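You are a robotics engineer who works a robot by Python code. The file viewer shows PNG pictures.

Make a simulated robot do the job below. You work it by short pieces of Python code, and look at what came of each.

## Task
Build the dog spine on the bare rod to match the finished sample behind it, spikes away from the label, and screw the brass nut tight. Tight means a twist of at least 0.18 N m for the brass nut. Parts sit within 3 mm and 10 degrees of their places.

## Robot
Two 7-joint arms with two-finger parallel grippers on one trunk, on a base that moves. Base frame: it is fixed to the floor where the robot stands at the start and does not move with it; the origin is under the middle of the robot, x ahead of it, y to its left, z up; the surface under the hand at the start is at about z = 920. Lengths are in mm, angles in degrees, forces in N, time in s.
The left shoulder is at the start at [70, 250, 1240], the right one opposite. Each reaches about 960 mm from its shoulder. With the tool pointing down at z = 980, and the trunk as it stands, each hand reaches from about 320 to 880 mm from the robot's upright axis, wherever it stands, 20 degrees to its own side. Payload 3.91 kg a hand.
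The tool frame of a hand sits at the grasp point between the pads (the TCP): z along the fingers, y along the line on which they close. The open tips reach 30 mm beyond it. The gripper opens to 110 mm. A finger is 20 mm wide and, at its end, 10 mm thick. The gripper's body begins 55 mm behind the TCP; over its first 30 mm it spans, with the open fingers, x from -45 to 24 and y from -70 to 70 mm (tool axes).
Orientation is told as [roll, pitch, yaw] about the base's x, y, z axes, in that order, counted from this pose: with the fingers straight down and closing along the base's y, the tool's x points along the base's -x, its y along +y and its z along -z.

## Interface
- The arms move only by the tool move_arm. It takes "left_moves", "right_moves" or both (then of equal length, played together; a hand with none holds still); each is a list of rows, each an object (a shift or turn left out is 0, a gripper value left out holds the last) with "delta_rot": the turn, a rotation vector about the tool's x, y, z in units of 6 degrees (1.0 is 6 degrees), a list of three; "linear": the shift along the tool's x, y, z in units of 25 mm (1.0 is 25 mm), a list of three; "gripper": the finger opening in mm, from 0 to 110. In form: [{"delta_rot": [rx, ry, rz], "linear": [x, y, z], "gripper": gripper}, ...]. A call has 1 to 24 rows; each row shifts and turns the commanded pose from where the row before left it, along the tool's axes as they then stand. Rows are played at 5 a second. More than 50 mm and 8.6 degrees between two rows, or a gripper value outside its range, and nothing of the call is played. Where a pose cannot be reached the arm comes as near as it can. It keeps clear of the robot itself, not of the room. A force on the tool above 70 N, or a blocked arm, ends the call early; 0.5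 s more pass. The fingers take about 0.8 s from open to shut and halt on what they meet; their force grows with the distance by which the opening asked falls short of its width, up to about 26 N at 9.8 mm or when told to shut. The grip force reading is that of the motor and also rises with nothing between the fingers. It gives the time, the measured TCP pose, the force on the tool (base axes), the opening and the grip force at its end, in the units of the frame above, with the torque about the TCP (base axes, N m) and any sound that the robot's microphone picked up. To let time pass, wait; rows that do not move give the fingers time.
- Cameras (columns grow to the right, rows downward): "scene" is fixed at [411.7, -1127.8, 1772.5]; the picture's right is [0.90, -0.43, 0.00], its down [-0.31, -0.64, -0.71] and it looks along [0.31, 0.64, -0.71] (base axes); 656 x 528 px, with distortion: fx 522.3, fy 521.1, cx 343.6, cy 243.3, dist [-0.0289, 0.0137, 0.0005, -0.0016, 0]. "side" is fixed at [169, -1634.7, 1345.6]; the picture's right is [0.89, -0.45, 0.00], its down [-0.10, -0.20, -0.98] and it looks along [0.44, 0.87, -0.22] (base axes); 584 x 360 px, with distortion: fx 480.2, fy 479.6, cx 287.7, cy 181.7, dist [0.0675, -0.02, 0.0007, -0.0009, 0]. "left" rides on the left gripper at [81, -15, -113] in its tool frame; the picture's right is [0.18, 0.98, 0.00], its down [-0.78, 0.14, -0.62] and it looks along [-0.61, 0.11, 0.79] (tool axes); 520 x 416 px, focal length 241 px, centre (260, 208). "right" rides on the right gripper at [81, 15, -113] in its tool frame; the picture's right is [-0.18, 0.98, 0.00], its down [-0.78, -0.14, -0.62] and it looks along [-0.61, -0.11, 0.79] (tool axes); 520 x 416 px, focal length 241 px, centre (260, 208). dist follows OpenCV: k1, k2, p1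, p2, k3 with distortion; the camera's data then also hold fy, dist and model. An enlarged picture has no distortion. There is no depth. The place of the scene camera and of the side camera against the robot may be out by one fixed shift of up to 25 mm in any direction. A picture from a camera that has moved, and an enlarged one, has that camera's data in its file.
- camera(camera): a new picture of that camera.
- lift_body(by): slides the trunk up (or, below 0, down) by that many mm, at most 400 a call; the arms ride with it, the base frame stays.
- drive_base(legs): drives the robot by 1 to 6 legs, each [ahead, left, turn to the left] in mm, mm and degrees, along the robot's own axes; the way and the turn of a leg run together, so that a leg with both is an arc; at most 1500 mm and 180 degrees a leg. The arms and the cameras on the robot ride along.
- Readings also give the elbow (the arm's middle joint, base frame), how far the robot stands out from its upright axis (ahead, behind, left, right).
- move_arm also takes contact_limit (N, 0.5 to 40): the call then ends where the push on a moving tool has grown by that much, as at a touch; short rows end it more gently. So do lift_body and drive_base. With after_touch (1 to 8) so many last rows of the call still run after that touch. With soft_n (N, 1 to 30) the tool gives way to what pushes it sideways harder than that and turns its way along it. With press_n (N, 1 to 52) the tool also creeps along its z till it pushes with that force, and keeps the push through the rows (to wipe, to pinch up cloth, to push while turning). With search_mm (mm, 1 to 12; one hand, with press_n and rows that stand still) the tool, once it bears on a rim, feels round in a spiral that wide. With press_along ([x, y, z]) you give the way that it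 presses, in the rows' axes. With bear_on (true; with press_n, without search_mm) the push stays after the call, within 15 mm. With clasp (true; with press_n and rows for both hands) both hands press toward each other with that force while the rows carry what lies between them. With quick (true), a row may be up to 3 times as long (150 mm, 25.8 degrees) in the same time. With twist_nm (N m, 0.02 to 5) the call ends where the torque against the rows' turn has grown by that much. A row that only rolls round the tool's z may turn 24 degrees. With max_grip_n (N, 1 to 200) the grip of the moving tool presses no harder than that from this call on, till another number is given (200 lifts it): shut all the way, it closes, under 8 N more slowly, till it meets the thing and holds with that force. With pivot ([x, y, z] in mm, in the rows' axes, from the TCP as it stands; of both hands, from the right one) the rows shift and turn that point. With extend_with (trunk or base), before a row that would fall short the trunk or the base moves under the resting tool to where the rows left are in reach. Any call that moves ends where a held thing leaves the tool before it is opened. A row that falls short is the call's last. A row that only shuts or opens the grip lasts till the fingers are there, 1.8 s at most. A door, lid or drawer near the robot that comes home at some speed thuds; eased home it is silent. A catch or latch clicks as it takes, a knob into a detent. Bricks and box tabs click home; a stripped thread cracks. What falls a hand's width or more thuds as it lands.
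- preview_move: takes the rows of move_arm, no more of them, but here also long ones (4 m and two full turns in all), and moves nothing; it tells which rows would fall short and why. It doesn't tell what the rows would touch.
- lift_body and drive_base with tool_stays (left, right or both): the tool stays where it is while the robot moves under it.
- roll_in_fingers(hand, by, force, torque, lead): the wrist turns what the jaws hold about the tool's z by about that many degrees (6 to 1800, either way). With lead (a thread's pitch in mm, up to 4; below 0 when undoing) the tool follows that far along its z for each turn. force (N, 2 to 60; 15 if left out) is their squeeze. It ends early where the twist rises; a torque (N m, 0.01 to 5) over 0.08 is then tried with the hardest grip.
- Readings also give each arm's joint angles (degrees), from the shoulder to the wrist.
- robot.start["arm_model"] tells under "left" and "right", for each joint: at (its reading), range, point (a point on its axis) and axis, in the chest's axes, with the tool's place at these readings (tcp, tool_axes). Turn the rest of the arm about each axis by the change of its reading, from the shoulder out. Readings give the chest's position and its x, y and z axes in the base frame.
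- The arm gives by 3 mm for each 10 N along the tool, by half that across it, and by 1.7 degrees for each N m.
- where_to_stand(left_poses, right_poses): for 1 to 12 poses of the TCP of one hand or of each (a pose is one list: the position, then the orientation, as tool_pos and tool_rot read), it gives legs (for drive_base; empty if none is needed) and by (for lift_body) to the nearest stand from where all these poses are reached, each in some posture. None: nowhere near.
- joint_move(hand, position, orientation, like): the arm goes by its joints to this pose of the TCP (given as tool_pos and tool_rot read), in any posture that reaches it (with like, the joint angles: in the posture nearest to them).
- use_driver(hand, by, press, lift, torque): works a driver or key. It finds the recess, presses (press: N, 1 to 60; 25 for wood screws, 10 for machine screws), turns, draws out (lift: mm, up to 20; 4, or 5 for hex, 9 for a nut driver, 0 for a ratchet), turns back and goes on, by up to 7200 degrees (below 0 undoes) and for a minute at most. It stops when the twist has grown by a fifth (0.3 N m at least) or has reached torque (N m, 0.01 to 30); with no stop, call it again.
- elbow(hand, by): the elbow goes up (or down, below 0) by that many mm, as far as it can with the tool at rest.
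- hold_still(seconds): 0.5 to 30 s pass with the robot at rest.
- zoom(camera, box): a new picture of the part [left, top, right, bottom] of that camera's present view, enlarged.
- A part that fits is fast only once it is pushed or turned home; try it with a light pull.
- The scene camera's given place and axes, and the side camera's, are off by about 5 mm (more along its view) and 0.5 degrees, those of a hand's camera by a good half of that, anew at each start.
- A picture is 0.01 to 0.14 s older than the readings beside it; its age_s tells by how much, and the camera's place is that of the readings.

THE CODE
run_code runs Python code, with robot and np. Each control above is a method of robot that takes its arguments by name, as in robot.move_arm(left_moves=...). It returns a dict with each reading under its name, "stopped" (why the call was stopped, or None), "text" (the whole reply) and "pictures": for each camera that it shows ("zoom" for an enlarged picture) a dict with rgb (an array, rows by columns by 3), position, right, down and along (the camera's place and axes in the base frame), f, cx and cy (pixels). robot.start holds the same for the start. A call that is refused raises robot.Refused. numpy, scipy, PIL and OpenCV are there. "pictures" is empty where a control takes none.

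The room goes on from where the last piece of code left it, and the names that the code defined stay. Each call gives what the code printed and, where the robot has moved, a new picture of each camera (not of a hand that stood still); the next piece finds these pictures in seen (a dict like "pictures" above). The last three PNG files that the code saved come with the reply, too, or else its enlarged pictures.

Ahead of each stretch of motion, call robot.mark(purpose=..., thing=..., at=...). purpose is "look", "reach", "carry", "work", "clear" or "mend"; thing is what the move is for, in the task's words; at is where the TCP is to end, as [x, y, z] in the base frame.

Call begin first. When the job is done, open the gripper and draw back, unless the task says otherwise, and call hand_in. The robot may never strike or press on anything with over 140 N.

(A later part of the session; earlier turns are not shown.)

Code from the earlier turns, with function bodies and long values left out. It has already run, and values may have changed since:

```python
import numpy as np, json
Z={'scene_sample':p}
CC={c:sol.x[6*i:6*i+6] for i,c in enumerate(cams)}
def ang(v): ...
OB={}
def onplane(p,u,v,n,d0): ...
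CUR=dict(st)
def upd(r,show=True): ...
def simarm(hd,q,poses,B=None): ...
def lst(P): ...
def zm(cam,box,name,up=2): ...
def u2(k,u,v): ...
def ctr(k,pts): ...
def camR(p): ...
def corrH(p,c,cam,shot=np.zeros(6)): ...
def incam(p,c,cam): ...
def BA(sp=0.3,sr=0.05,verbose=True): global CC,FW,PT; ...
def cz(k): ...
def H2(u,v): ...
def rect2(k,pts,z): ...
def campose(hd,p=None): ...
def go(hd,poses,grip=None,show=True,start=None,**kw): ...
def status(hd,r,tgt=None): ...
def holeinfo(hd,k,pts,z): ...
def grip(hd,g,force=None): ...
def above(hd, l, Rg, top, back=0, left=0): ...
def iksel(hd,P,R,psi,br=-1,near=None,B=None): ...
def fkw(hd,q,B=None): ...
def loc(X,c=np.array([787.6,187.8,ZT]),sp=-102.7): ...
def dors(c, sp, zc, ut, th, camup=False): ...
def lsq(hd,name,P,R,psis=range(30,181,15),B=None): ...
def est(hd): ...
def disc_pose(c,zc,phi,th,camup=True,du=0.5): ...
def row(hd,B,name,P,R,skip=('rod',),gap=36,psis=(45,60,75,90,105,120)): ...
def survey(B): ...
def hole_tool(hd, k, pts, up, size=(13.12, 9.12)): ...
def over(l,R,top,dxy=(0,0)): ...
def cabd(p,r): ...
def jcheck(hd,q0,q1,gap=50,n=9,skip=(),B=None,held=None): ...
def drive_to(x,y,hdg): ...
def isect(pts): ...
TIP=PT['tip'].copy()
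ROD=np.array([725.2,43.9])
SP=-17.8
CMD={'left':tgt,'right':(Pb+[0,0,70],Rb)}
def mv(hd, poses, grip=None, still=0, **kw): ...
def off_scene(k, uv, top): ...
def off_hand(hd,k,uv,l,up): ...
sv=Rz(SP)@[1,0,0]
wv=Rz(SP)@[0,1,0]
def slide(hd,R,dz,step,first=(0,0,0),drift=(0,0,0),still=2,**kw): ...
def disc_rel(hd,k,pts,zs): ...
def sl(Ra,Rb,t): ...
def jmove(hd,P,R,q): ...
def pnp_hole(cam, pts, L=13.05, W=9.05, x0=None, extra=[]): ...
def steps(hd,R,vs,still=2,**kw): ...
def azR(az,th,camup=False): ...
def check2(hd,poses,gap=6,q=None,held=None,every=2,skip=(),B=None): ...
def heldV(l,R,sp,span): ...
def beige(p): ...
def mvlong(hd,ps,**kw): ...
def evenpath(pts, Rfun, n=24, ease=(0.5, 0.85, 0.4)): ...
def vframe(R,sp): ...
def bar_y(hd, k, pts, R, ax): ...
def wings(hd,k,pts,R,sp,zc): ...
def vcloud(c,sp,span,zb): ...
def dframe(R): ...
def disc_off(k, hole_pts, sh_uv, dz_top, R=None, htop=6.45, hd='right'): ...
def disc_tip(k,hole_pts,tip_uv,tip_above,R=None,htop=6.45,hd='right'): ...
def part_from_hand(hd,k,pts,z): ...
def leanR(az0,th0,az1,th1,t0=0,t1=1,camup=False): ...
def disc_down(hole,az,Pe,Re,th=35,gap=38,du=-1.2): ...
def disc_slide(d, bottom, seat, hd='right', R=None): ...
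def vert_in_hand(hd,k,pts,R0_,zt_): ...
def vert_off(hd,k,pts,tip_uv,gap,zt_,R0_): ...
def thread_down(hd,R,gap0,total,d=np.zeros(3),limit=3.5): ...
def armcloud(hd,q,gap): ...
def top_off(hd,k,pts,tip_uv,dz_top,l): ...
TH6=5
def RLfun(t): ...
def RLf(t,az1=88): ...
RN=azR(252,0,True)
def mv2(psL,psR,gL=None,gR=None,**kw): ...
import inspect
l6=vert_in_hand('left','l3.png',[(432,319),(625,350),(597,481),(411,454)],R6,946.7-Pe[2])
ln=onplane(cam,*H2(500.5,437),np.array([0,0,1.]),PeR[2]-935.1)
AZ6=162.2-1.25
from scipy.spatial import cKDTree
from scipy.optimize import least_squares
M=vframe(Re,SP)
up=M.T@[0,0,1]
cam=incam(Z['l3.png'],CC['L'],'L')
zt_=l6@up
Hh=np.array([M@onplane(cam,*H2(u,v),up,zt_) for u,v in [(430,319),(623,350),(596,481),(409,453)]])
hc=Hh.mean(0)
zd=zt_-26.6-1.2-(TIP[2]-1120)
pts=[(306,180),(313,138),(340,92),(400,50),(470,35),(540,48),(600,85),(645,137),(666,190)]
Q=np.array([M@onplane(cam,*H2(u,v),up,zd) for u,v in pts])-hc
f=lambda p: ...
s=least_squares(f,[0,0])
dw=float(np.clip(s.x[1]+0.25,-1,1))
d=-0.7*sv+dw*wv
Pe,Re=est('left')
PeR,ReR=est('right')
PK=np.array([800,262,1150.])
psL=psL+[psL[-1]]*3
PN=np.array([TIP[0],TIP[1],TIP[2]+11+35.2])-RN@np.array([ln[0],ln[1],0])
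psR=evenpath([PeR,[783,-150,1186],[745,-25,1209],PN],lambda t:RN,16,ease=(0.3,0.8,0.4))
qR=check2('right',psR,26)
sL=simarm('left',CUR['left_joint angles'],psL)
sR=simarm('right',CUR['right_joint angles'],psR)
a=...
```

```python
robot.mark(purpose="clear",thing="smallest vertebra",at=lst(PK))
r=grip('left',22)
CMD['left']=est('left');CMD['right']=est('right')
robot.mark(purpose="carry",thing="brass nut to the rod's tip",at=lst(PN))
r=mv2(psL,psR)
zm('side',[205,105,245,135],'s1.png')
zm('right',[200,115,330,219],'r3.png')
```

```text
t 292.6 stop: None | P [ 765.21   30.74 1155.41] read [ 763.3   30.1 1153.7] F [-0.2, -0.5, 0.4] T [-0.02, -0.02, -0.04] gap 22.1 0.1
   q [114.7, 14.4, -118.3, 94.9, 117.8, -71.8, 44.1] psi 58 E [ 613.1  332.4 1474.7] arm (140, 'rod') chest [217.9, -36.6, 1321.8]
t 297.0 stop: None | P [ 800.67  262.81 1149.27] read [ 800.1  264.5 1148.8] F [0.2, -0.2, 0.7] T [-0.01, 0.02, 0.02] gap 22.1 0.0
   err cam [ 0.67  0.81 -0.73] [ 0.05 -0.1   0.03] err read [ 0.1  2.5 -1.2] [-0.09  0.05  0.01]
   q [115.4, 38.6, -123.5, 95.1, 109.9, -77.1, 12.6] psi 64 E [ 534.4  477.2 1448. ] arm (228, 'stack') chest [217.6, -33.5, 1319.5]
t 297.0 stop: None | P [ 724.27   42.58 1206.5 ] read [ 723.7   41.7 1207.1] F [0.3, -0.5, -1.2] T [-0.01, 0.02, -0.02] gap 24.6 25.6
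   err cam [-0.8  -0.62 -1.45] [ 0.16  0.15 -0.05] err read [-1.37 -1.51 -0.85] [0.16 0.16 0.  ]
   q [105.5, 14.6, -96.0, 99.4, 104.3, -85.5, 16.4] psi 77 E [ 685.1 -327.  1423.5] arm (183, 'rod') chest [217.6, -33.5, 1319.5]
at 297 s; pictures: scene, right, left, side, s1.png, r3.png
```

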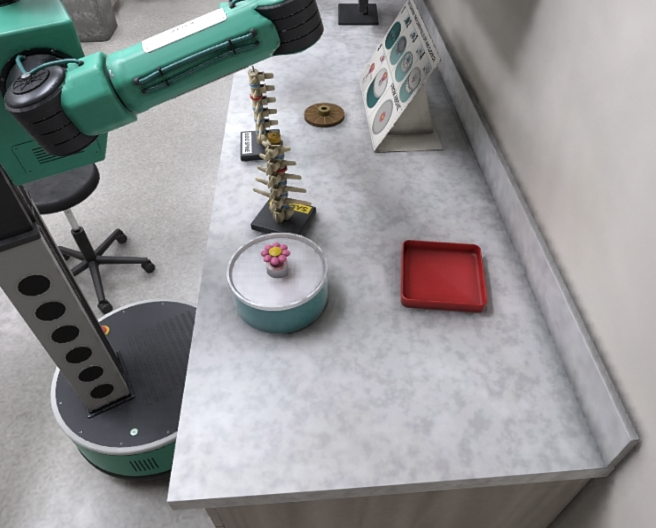

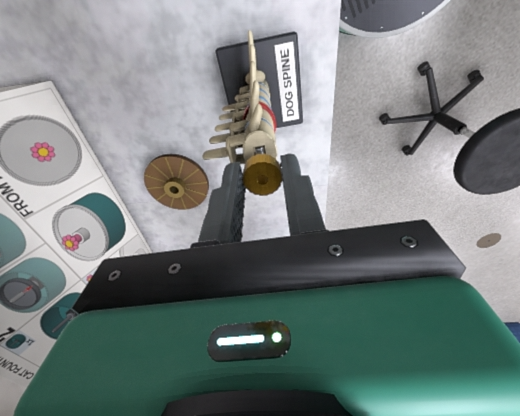

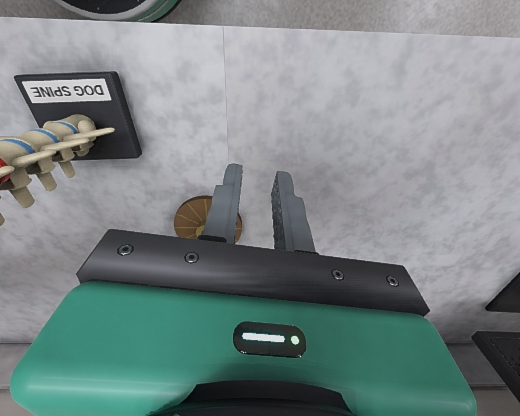

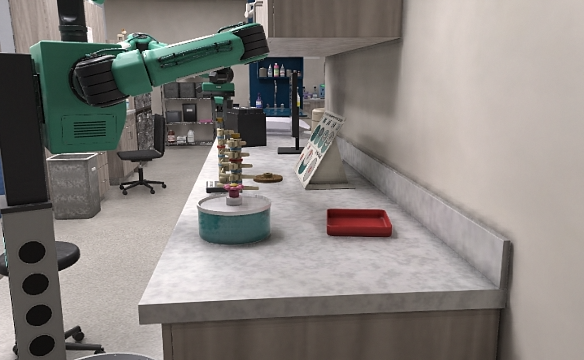

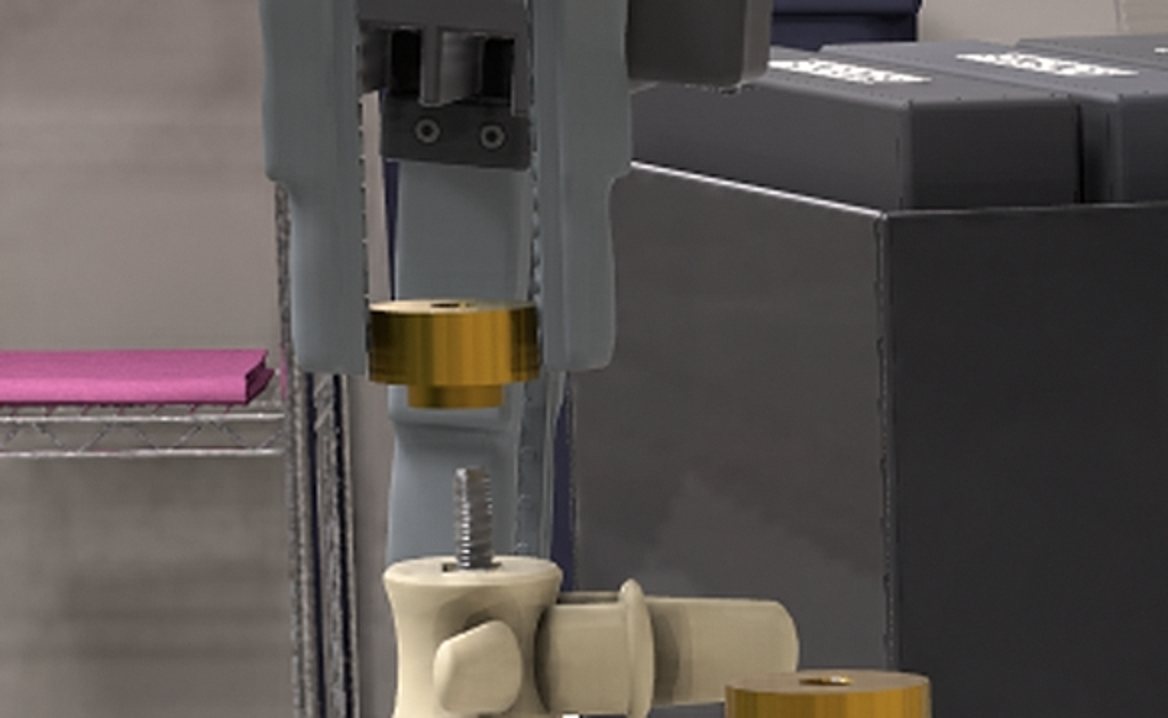

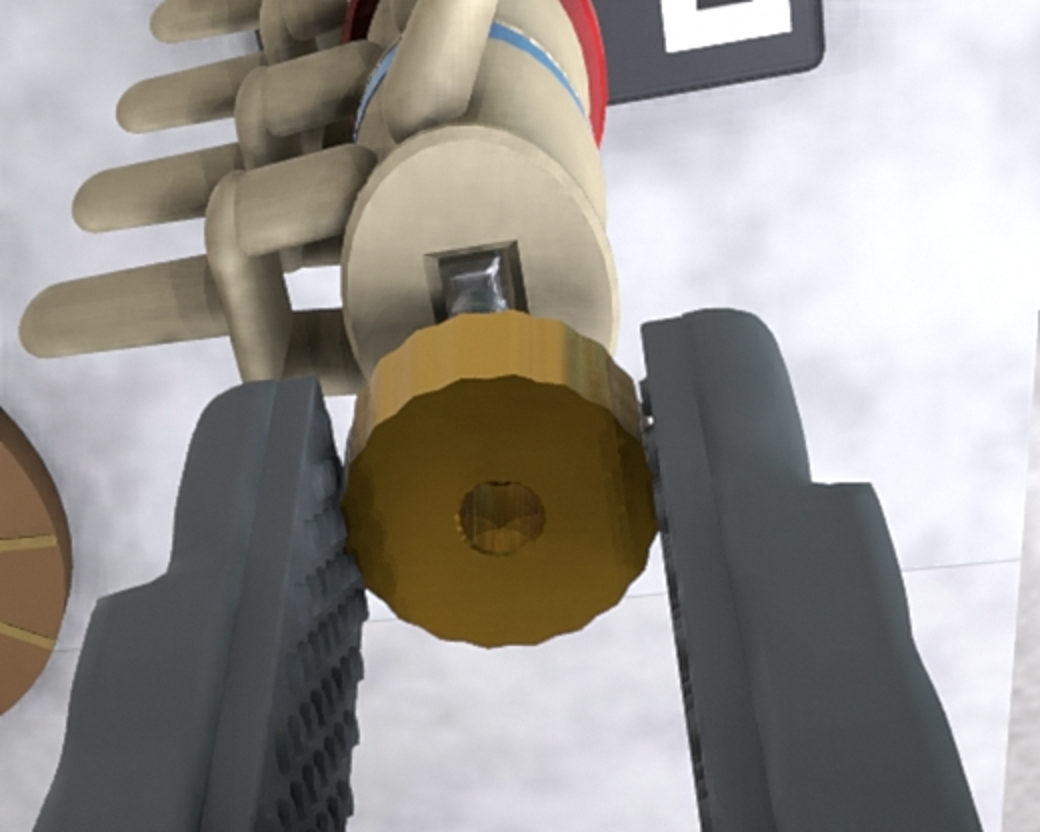

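```python
Pe,Re=est('right');M=vframe(Re,SP);up=M.T@[0,0,1];cam=incam(Z['r3.png'],CC['R'],'R')
n0=M@onplane(cam,*H2(501.5,518.5),up,-20.2);print('nut',n0)
for dz in (39.2,39.7,40.2):
    Q=np.array([M@onplane(cam,*H2(u,v),up,-20.2-dz) for u,v in [(424,254),(517,241)]])-n0
    print(dz,Q[:,:2],np.linalg.norm(Q[1]-Q[0]),'centre',Q.mean(0)[:2]+[0,6.56])
print('by arm',(TIP-Pe-Re@ln)@sv,(TIP-Pe-Re@ln)@wv,(TIP-Pe-Re@ln)[2]+15)
zm('right',[243,140,283,172],'r4.png')
zm('side',[212,114,232,129],'s2.png')
zm('scene',[230,115,300,175],'c_base0.png')
```

```text
nut [ -0.32   0.41 -20.2 ]
39.2 [[ 5.86 -6.19]
 [-3.01 -5.9 ]] 8.87754114835944 centre [1.43 0.51]
39.7 [[ 5.91 -5.98]
 [-2.98 -5.68]] 8.903328679802557 centre [1.47 0.73]
40.2 [[ 5.97 -5.76]
 [-2.96 -5.46]] 8.929116211245676 centre [1.5  0.95]
by arm 0.8050296520766866 1.41087396314026 -9.927901786914283
at 297 s; pictures: r4.png, s2.png, c_base0.png
```

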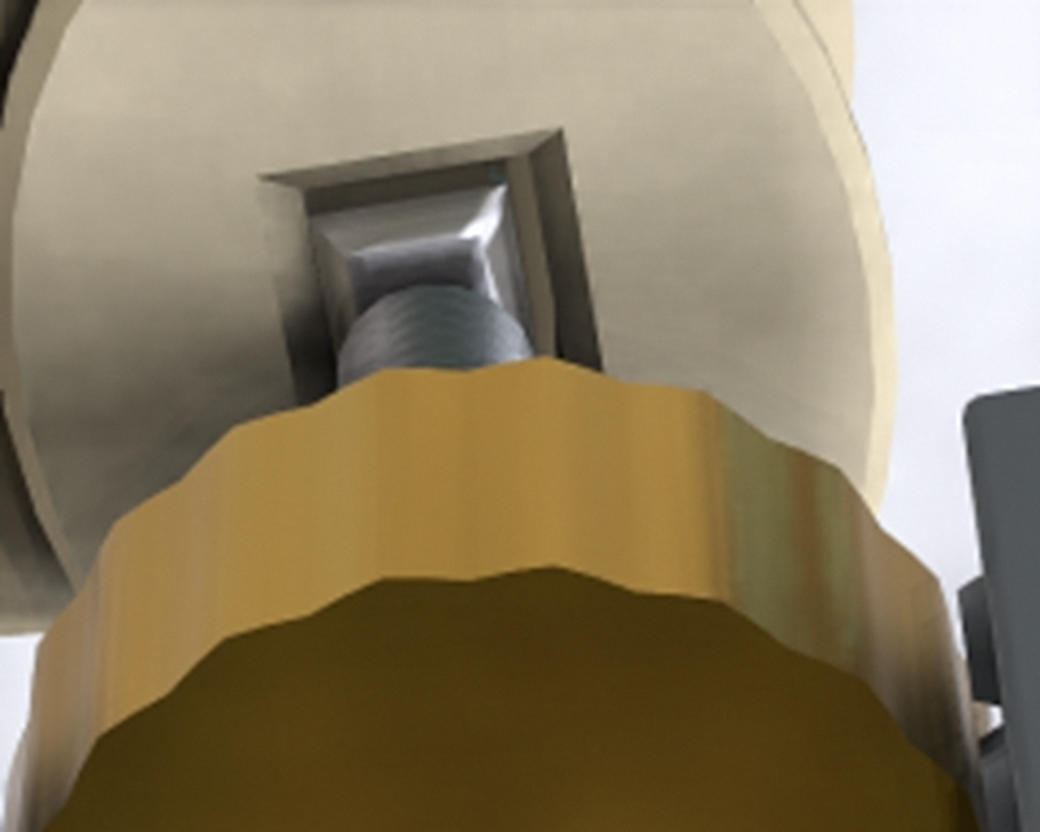

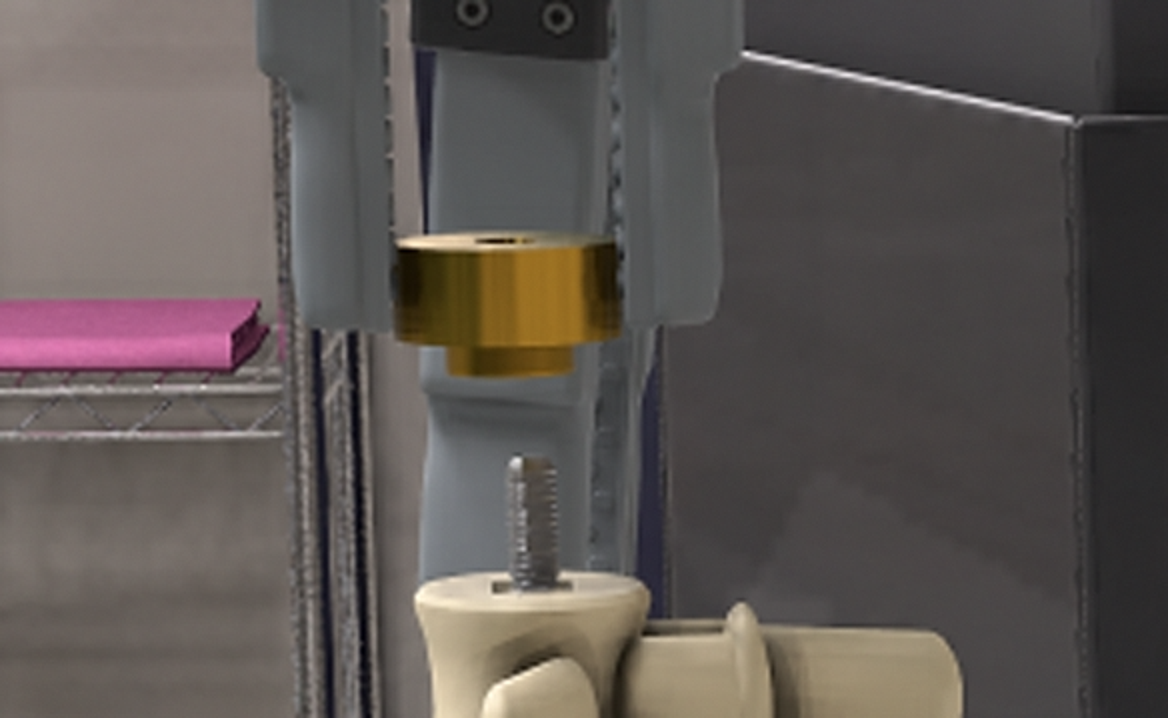

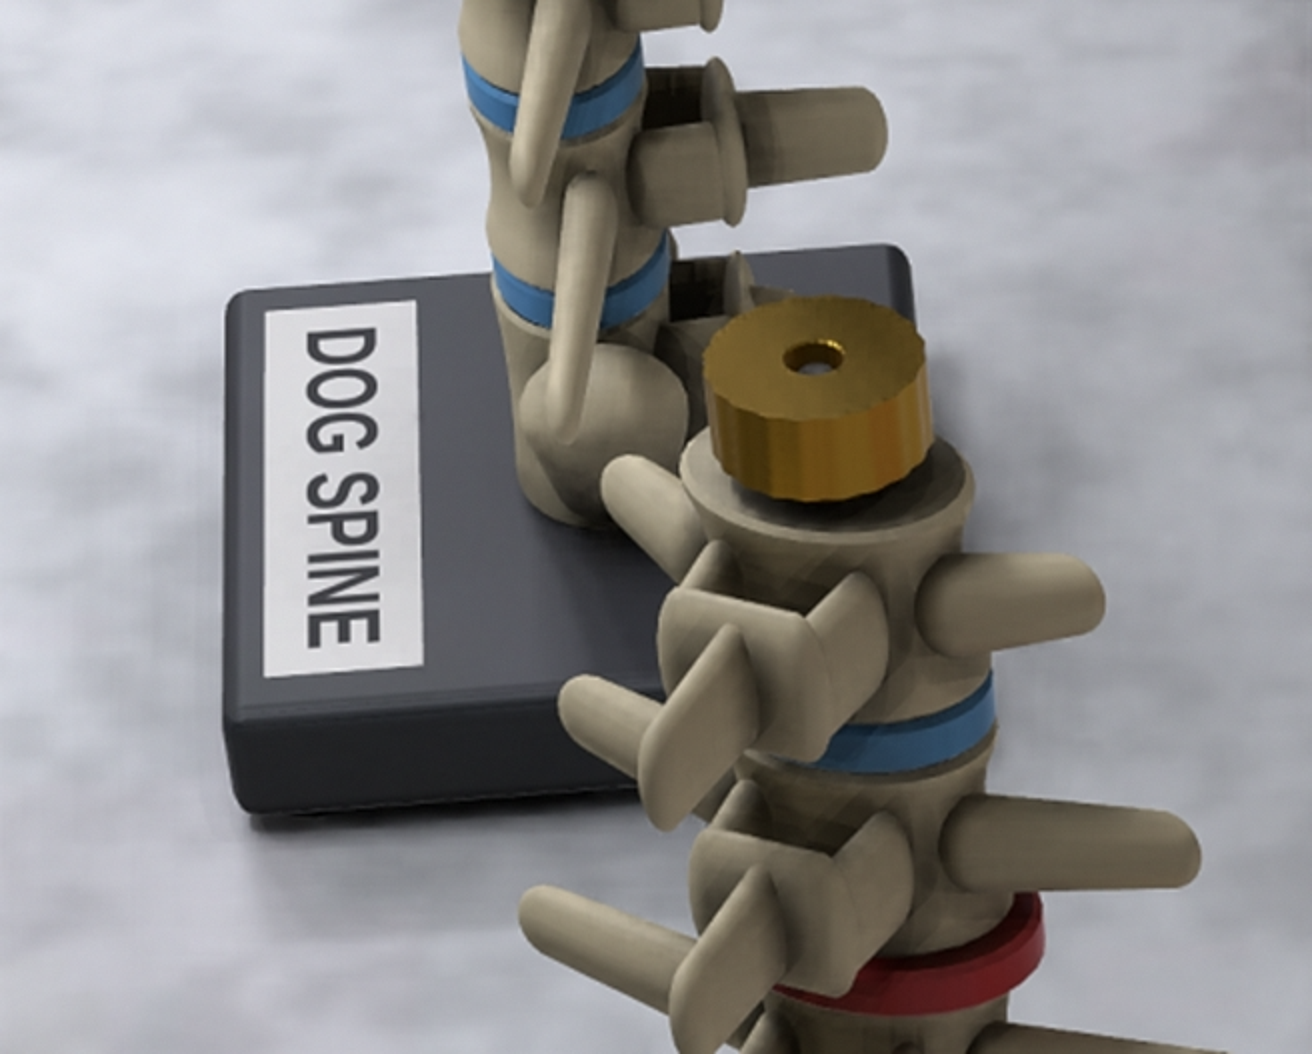

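```python
cam=incam(Z['r4.png'],CC['R'],'R')
for dz in (39.0,39.4,39.8):
    Q=np.array([M@onplane(cam,*H2(u,v),up,-20.2-dz) for u,v in [(338,372),(352,327),(385,296),(430,285),(480,297),(515,325),(530,355)]])-n0
    s=least_squares(lambda p:np.hypot(Q[:,0]-p[0],Q[:,1]-p[1])-p[2],[1.5,1,3]);s2=least_squares(lambda p:np.hypot(Q[:,0]-p[0],Q[:,1]-p[1])-3,[1.5,1])
    B=np.array([M@onplane(cam,*H2(u,v),up,-20.2-dz) for u,v in [(350,254),(480,236)]])-n0
    B2=np.array([M@onplane(cam,*H2(u,v),up,-20.2-dz-1.2) for u,v in [(306,216),(507,183)]])-n0
    print(dz,s.x,s2.x,B[:,:2].ravel(),B2[:,:2].ravel())
```

```text
39.0 [1.95 0.87 2.88] [1.97 1.02] [ 3.7  -3.37 -0.15 -3.24] [ 4.86 -4.23 -1.13 -4.19]
39.4 [1.98 1.06 2.89] [2.  1.2] [ 3.73 -3.19 -0.12 -3.06] [ 4.9  -4.06 -1.11 -4.01]
39.8 [2.02 1.25 2.9 ] [2.03 1.39] [ 3.77 -3.01 -0.1  -2.88] [ 4.94 -3.88 -1.08 -3.84]
at 297 s; pictures: none, as the robot has not moved
```

```python
d=1.9*sv+1.0*wv
Pe,Re=est('right')
robot.mark(purpose="carry",thing="brass nut onto the rod's tip",at=lst(Pe+d+[0,0,-10.5]))
r=steps('right',Re,[d*0.7+[0,0,-4.7],d*0.3+[0,0,-3.5]],still=0)
zm('side',[205,105,245,135],'s1.png')
zm('right',[243,140,283,172],'r4.png')
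```

```text
t 297.8 stop: None | P [ 725.66   43.33 1199.23] read [ 724.2   43.3 1198.5] F [1.5, 0.0, -1.0] T [0.01, -0.03, 0.0] gap 24.6 26.3
   q [104.8, 14.5, -96.4, 99.2, 103.6, -85.1, 16.3] psi 78 E [ 689.3 -326.6 1415.5] arm (175, 'rod') chest [217.6, -33.2, 1319.5]
at 298 s; pictures: scene, right, side, s1.png, r4.png
```

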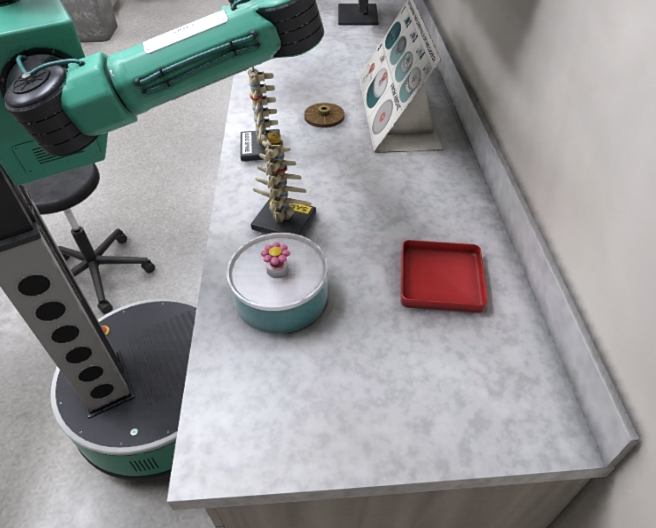

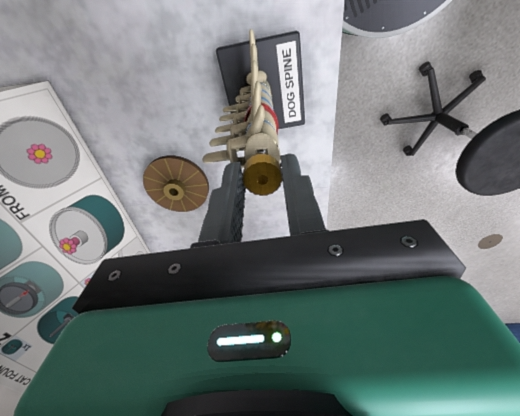

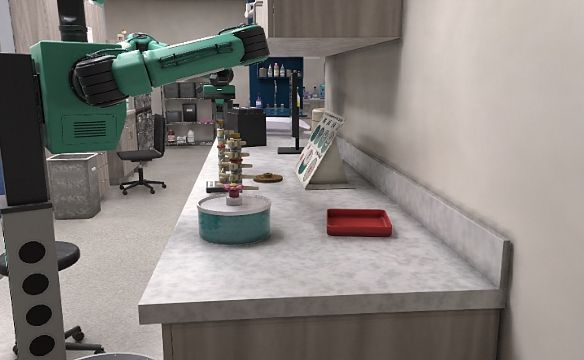

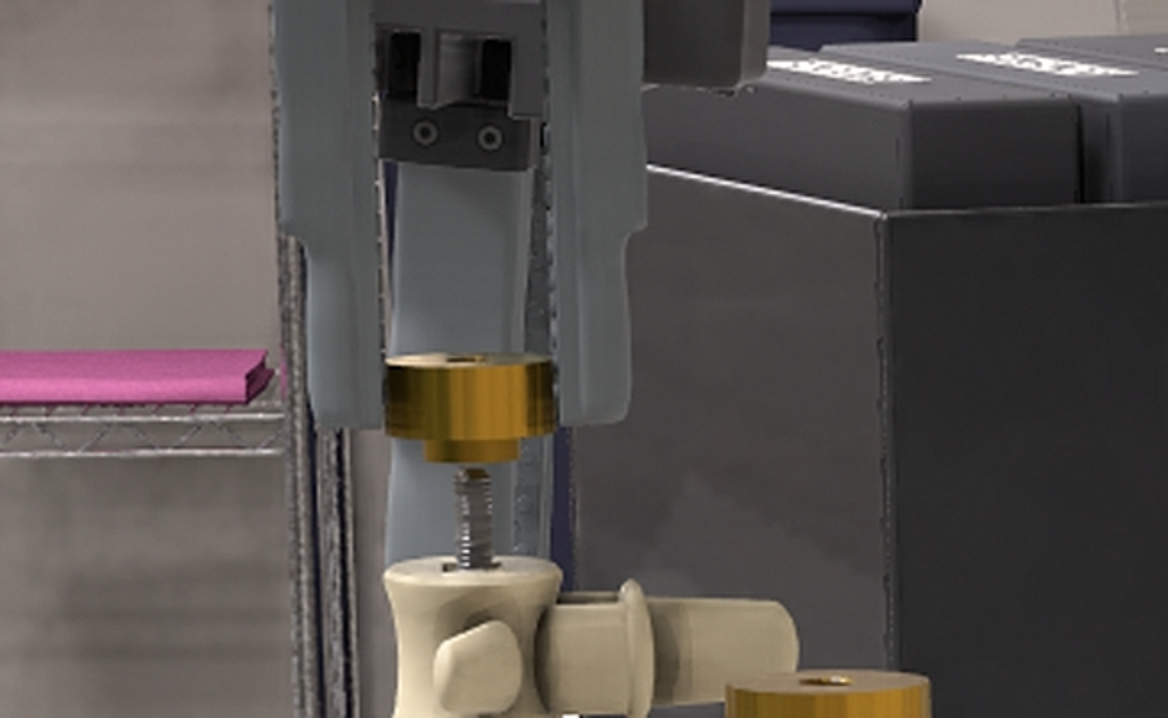

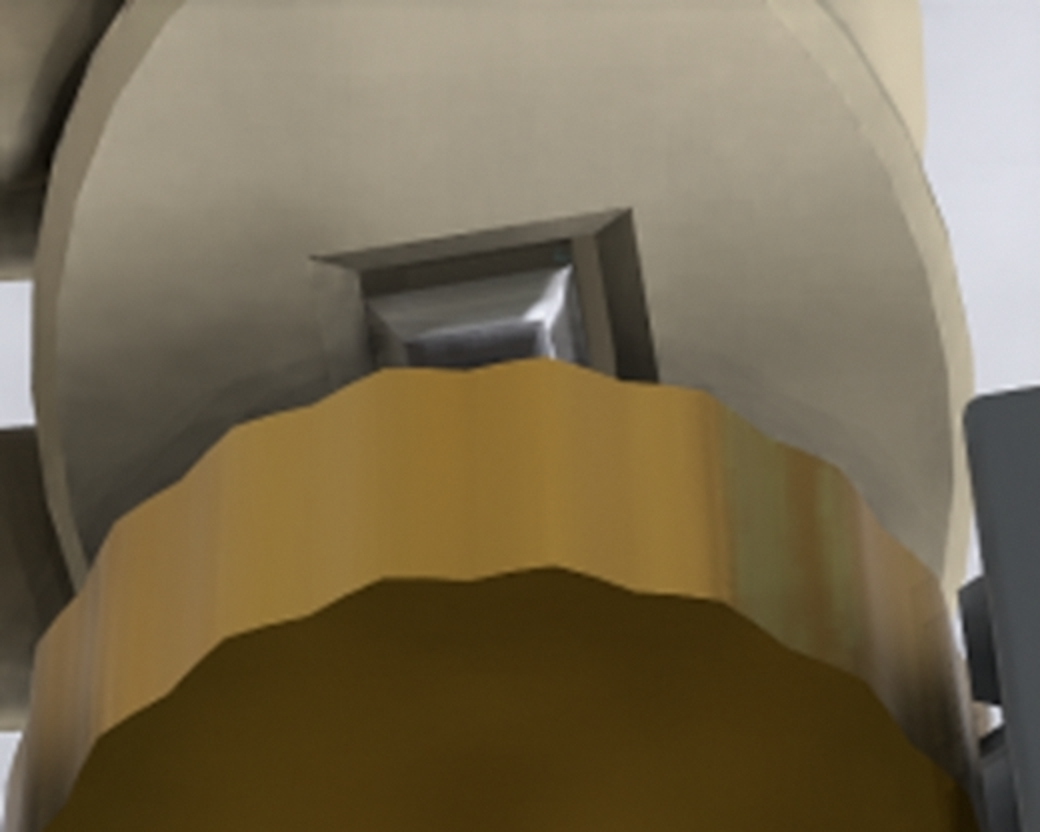

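```python
Pe,Re=est('right');M=vframe(Re,SP);up=M.T@[0,0,1]
n0=M@onplane(incam(Z['r3.png'],CC['R'],'R'),*H2(501.5,518.5),up,-20.2)
cam=incam(Z['r4.png'],CC['R'],'R');dz=39.4-8.2
B=np.array([M@onplane(cam,*H2(u,v),up,-20.2-dz) for u,v in [(408,340),(544,319)]])-n0
B2=np.array([M@onplane(cam,*H2(u,v),up,-20.2-dz-1.2) for u,v in [(364,299),(572,264)]])-n0
print(B[:,:2].ravel(),B2[:,:2].ravel(),B2.mean(0)[:2]+[0,5.1])
off=B2.mean(0)[:2]+[0,5.1]
if np.abs(off).max()<0.7:
    d=-0.1*sv+off[1]*wv
    r=steps('right',Re,[d+[0,0,-0.8]]+[[0,0,-0.6]]*9,still=0,contact_limit=3)
    r=upd(robot.hold_still(seconds=0.5),False);status('right',r)
    zm('side',[205,105,245,135],'s1.png')
    zm('right',[200,115,330,219],'r5.png')
```

```text
[ 1.82 -4.1  -2.06 -4.04] [ 2.93 -4.99 -3.05 -4.98] [-0.06  0.11]
t 300.1 stop: None | P [ 726.29   44.72 1192.37] read [ 725.8   44.3 1192.4] F [-1.1, -1.8, 0.7] T [-0.03, 0.04, -0.01] gap 24.6 26.6
   q [104.2, 14.3, -96.7, 99.1, 103.0, -84.8, 16.3] psi 77 E [ 689.7 -325.5 1413.9] arm (168, 'rod') chest [217.3, -33.5, 1319.5]
t 300.6 stop: None | P [ 726.29   44.72 1192.37] read [ 725.8   44.3 1192.3] F [-0.3, -1.8, -0.3] T [-0.07, 0.0, 0.01] gap 24.6 26.0
   q [104.3, 14.3, -96.7, 99.2, 103.0, -84.8, 16.4] psi 77 E [ 689.7 -325.5 1413.9] arm (168, 'rod') chest [217.4, -33.5, 1319.5]
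at 301 s; pictures: scene, right, side, s1.png, r5.png
```

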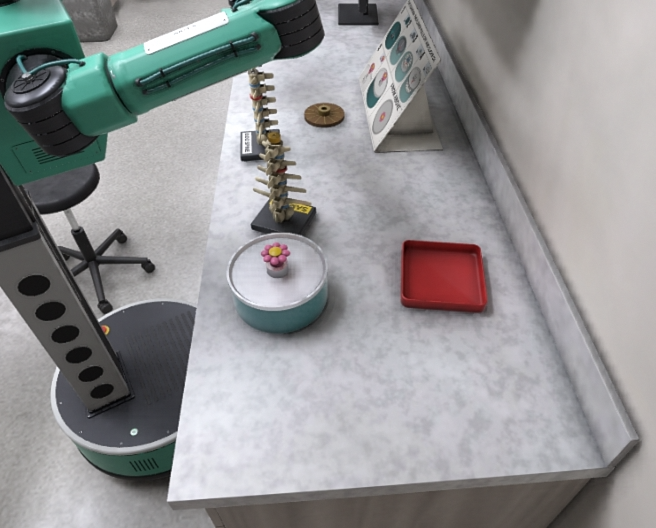

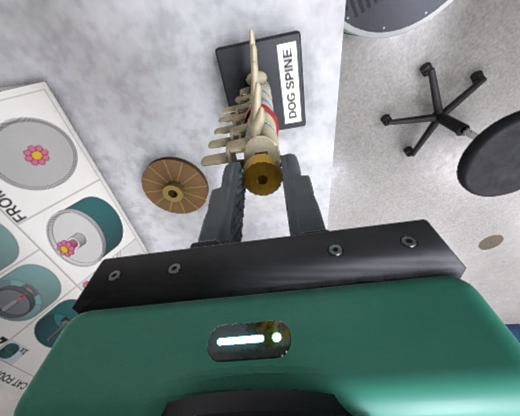

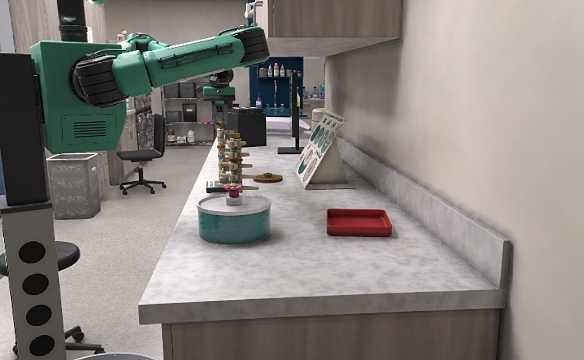

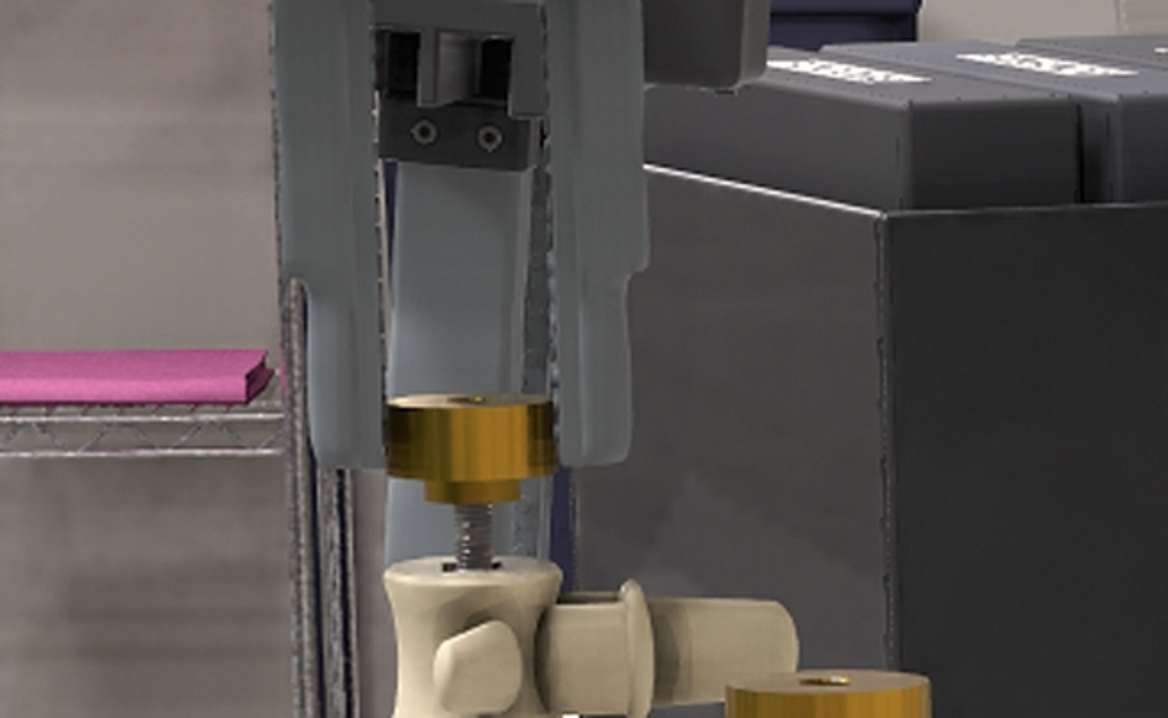

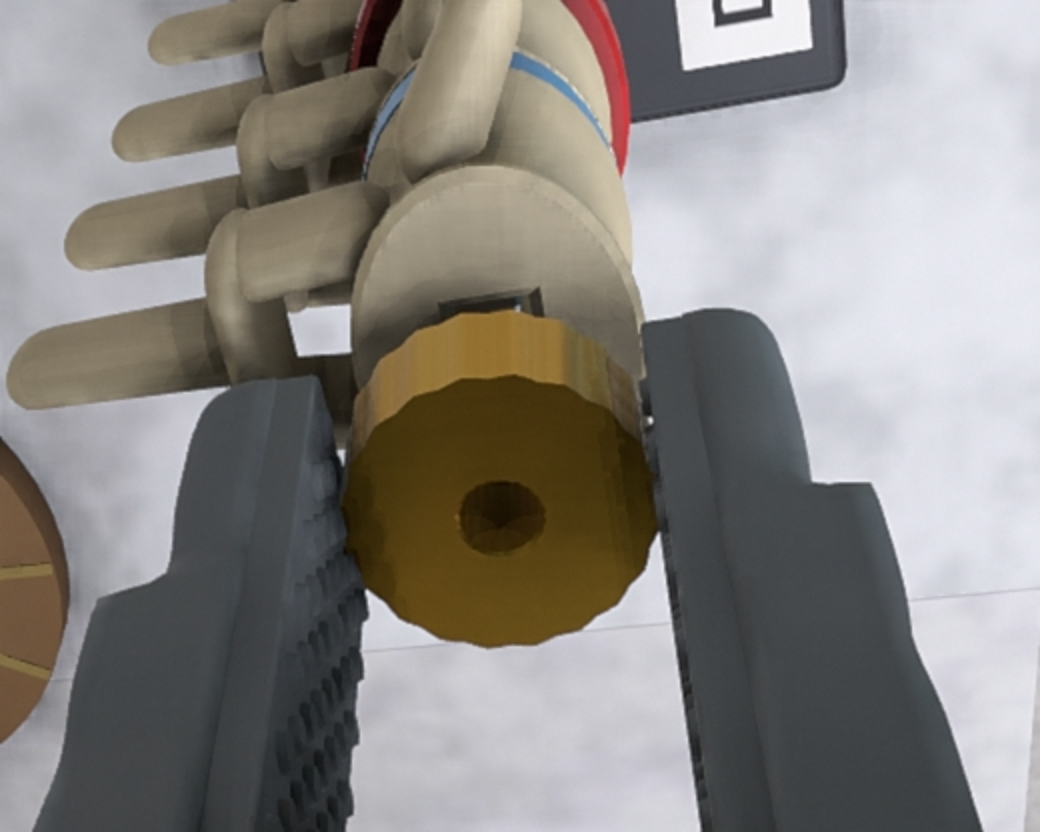

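```python
Pe,Re=est('right')
r=steps('right',Re,[[0,0,-0.6]]*14,still=0,contact_limit=2.5)
zm('side',[205,105,245,135],'s1.png')
```

```text
t 302.7 stop: stopped in row 8 (right hand): the force on the tool changed by as much as was asked; the commanded pose now lies on the row's line, as far along as the tool got | P [ 724.54   43.5  1187.97] read [ 725.6   44.4 1188.1] F [-0.4, -1.4, -1.4] T [-0.1, 0.05, -0.01] gap 24.6 26.0
   q [103.9, 14.3, -96.9, 99.3, 102.6, -84.5, 16.5] psi 77 E [ 688.2 -327.2 1411.9] arm (164, 'rod') chest [217.4, -33.5, 1319.5]
    stopped in row 8 (right hand): the force on the tool changed by as much as was asked; the commanded pose now lies on the row's line, as far along as the tool got
at 303 s; pictures: scene, right, side, s1.png
```

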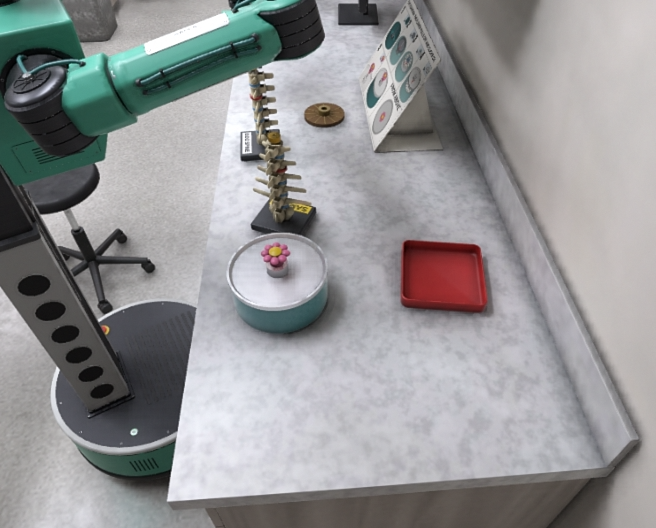

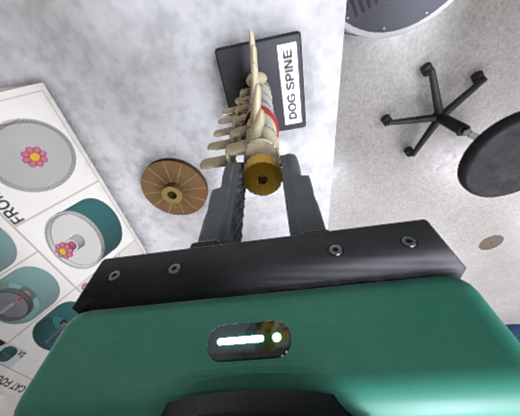

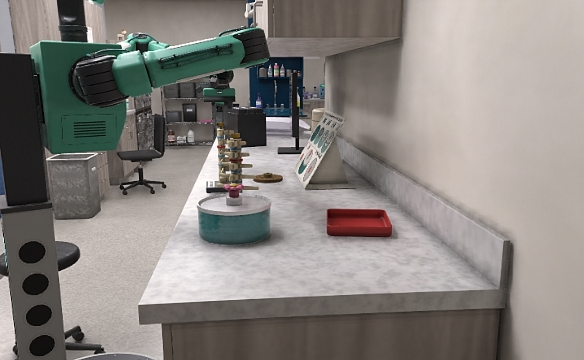

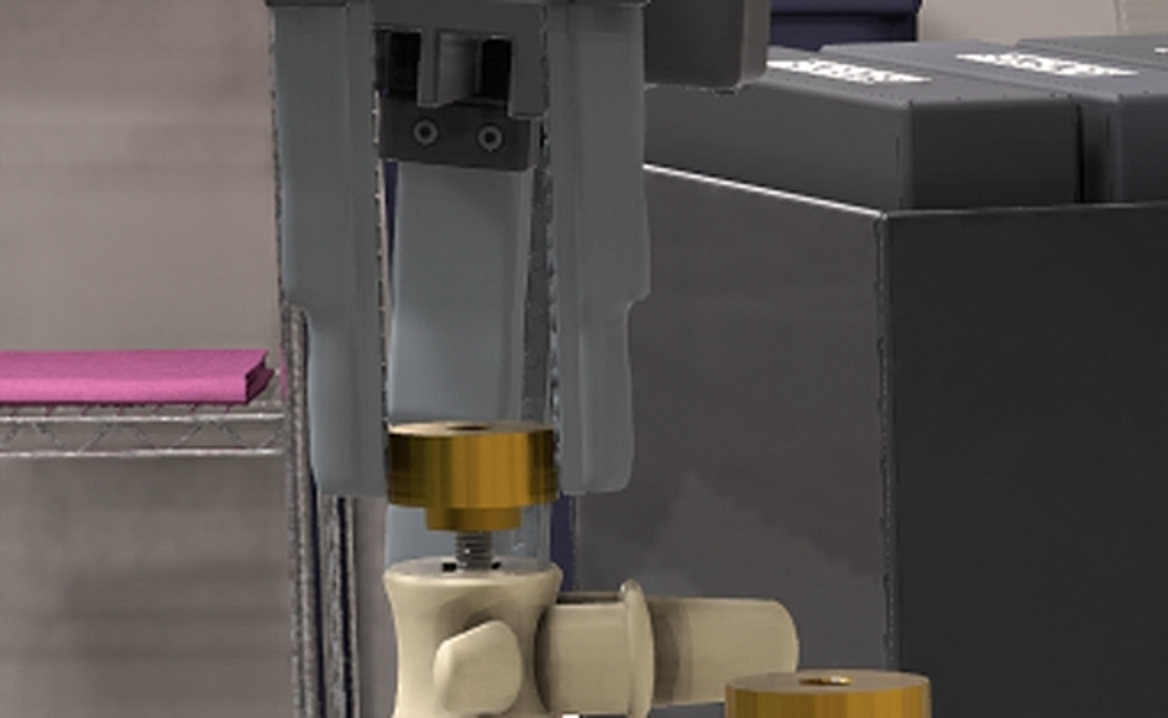

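```python
r=upd(robot.hold_still(seconds=1.0),False);status('right',r)
zm('side',[212,118,232,133],'s2.png')
zm('right',[243,160,283,192],'r4.png')
```

```text
t 303.7 stop: None | P [ 724.69   43.43 1188.04] read [ 725.8   44.3 1188.2] F [-2.6, -1.1, -0.9] T [-0.05, 0.05, 0.01] gap 24.6 26.0
   q [103.8, 14.4, -96.9, 99.2, 102.7, -84.5, 16.3] psi 77 E [ 688.2 -327.2 1411.9] arm (164, 'rod') chest [217.1, -33.4, 1319.5]
at 304 s; pictures: scene, side, s2.png, r4.png
```

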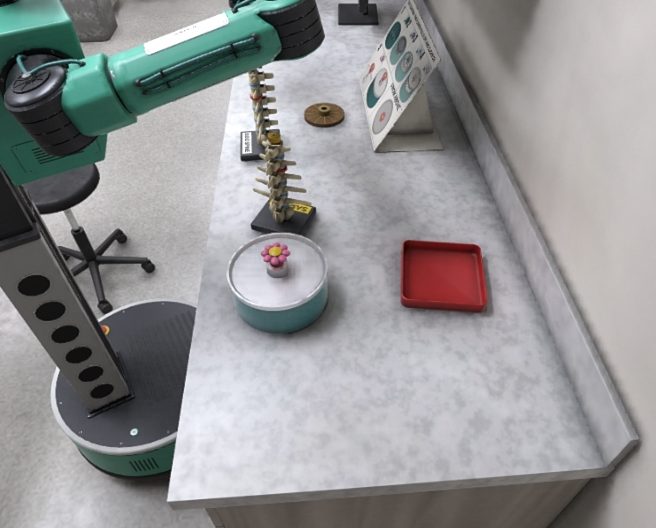

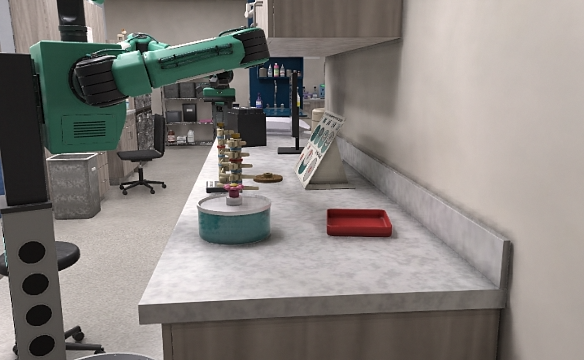

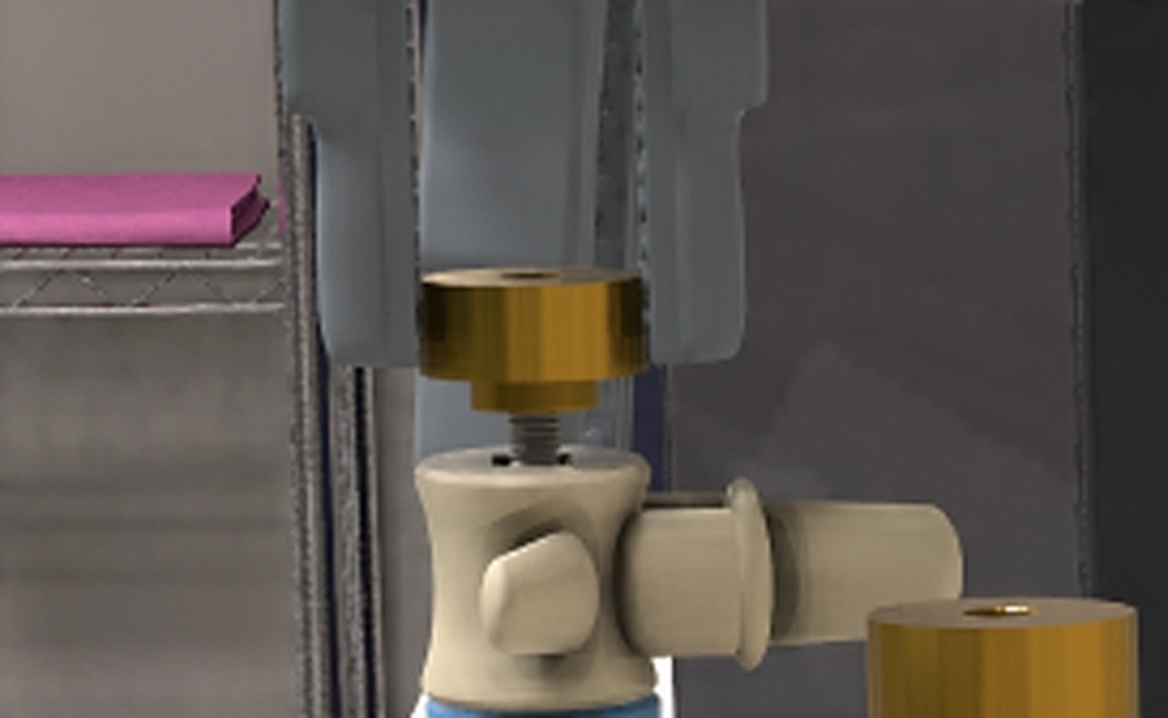

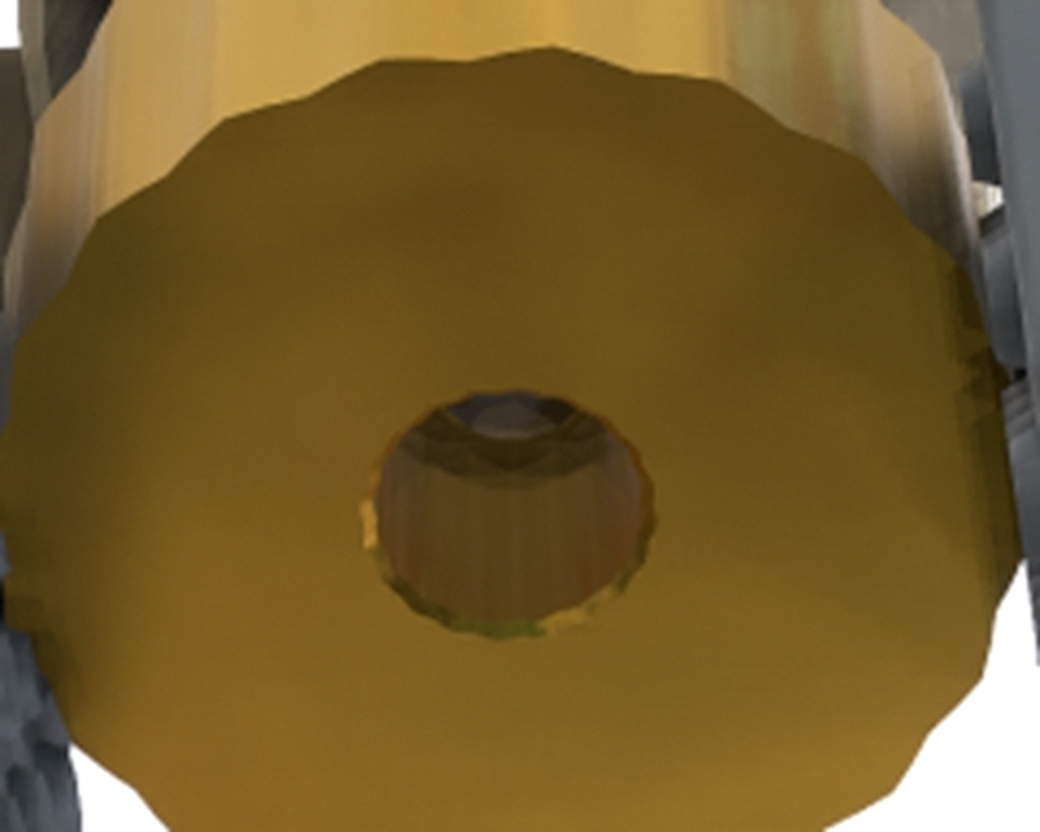

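```python
Pe,Re=est('right')
r=steps('right',Re,[[-0.3,-0.2,-0.4]]+[[0,0,-0.55]]*13,still=0,contact_limit=4,soft_n=1)
zm('side',[212,118,232,133],'s2.png')
```

```text
t 304.9 stop: stopped in row 4 (right hand): the force on the tool changed by as much as was asked; the commanded pose now lies on the row's line, as far along as the tool got | P [ 725.75   43.1  1187.58] read [ 725.3   44.9 1187.3] F [-1.1, -2.6, -1.7] T [-0.06, 0.06, 0.0] gap 24.6 26.0
   q [103.8, 14.4, -97.0, 99.3, 102.5, -84.5, 16.5] psi 78 E [ 692.2 -325.6 1408.6] arm (164, 'rod') chest [217.3, -33.6, 1319.5]
    stopped in row 4 (right hand): the force on the tool changed by as much as was asked; the commanded pose now lies on the row's line, as far along as the tool got
at 305 s; pictures: scene, side, s2.png
```

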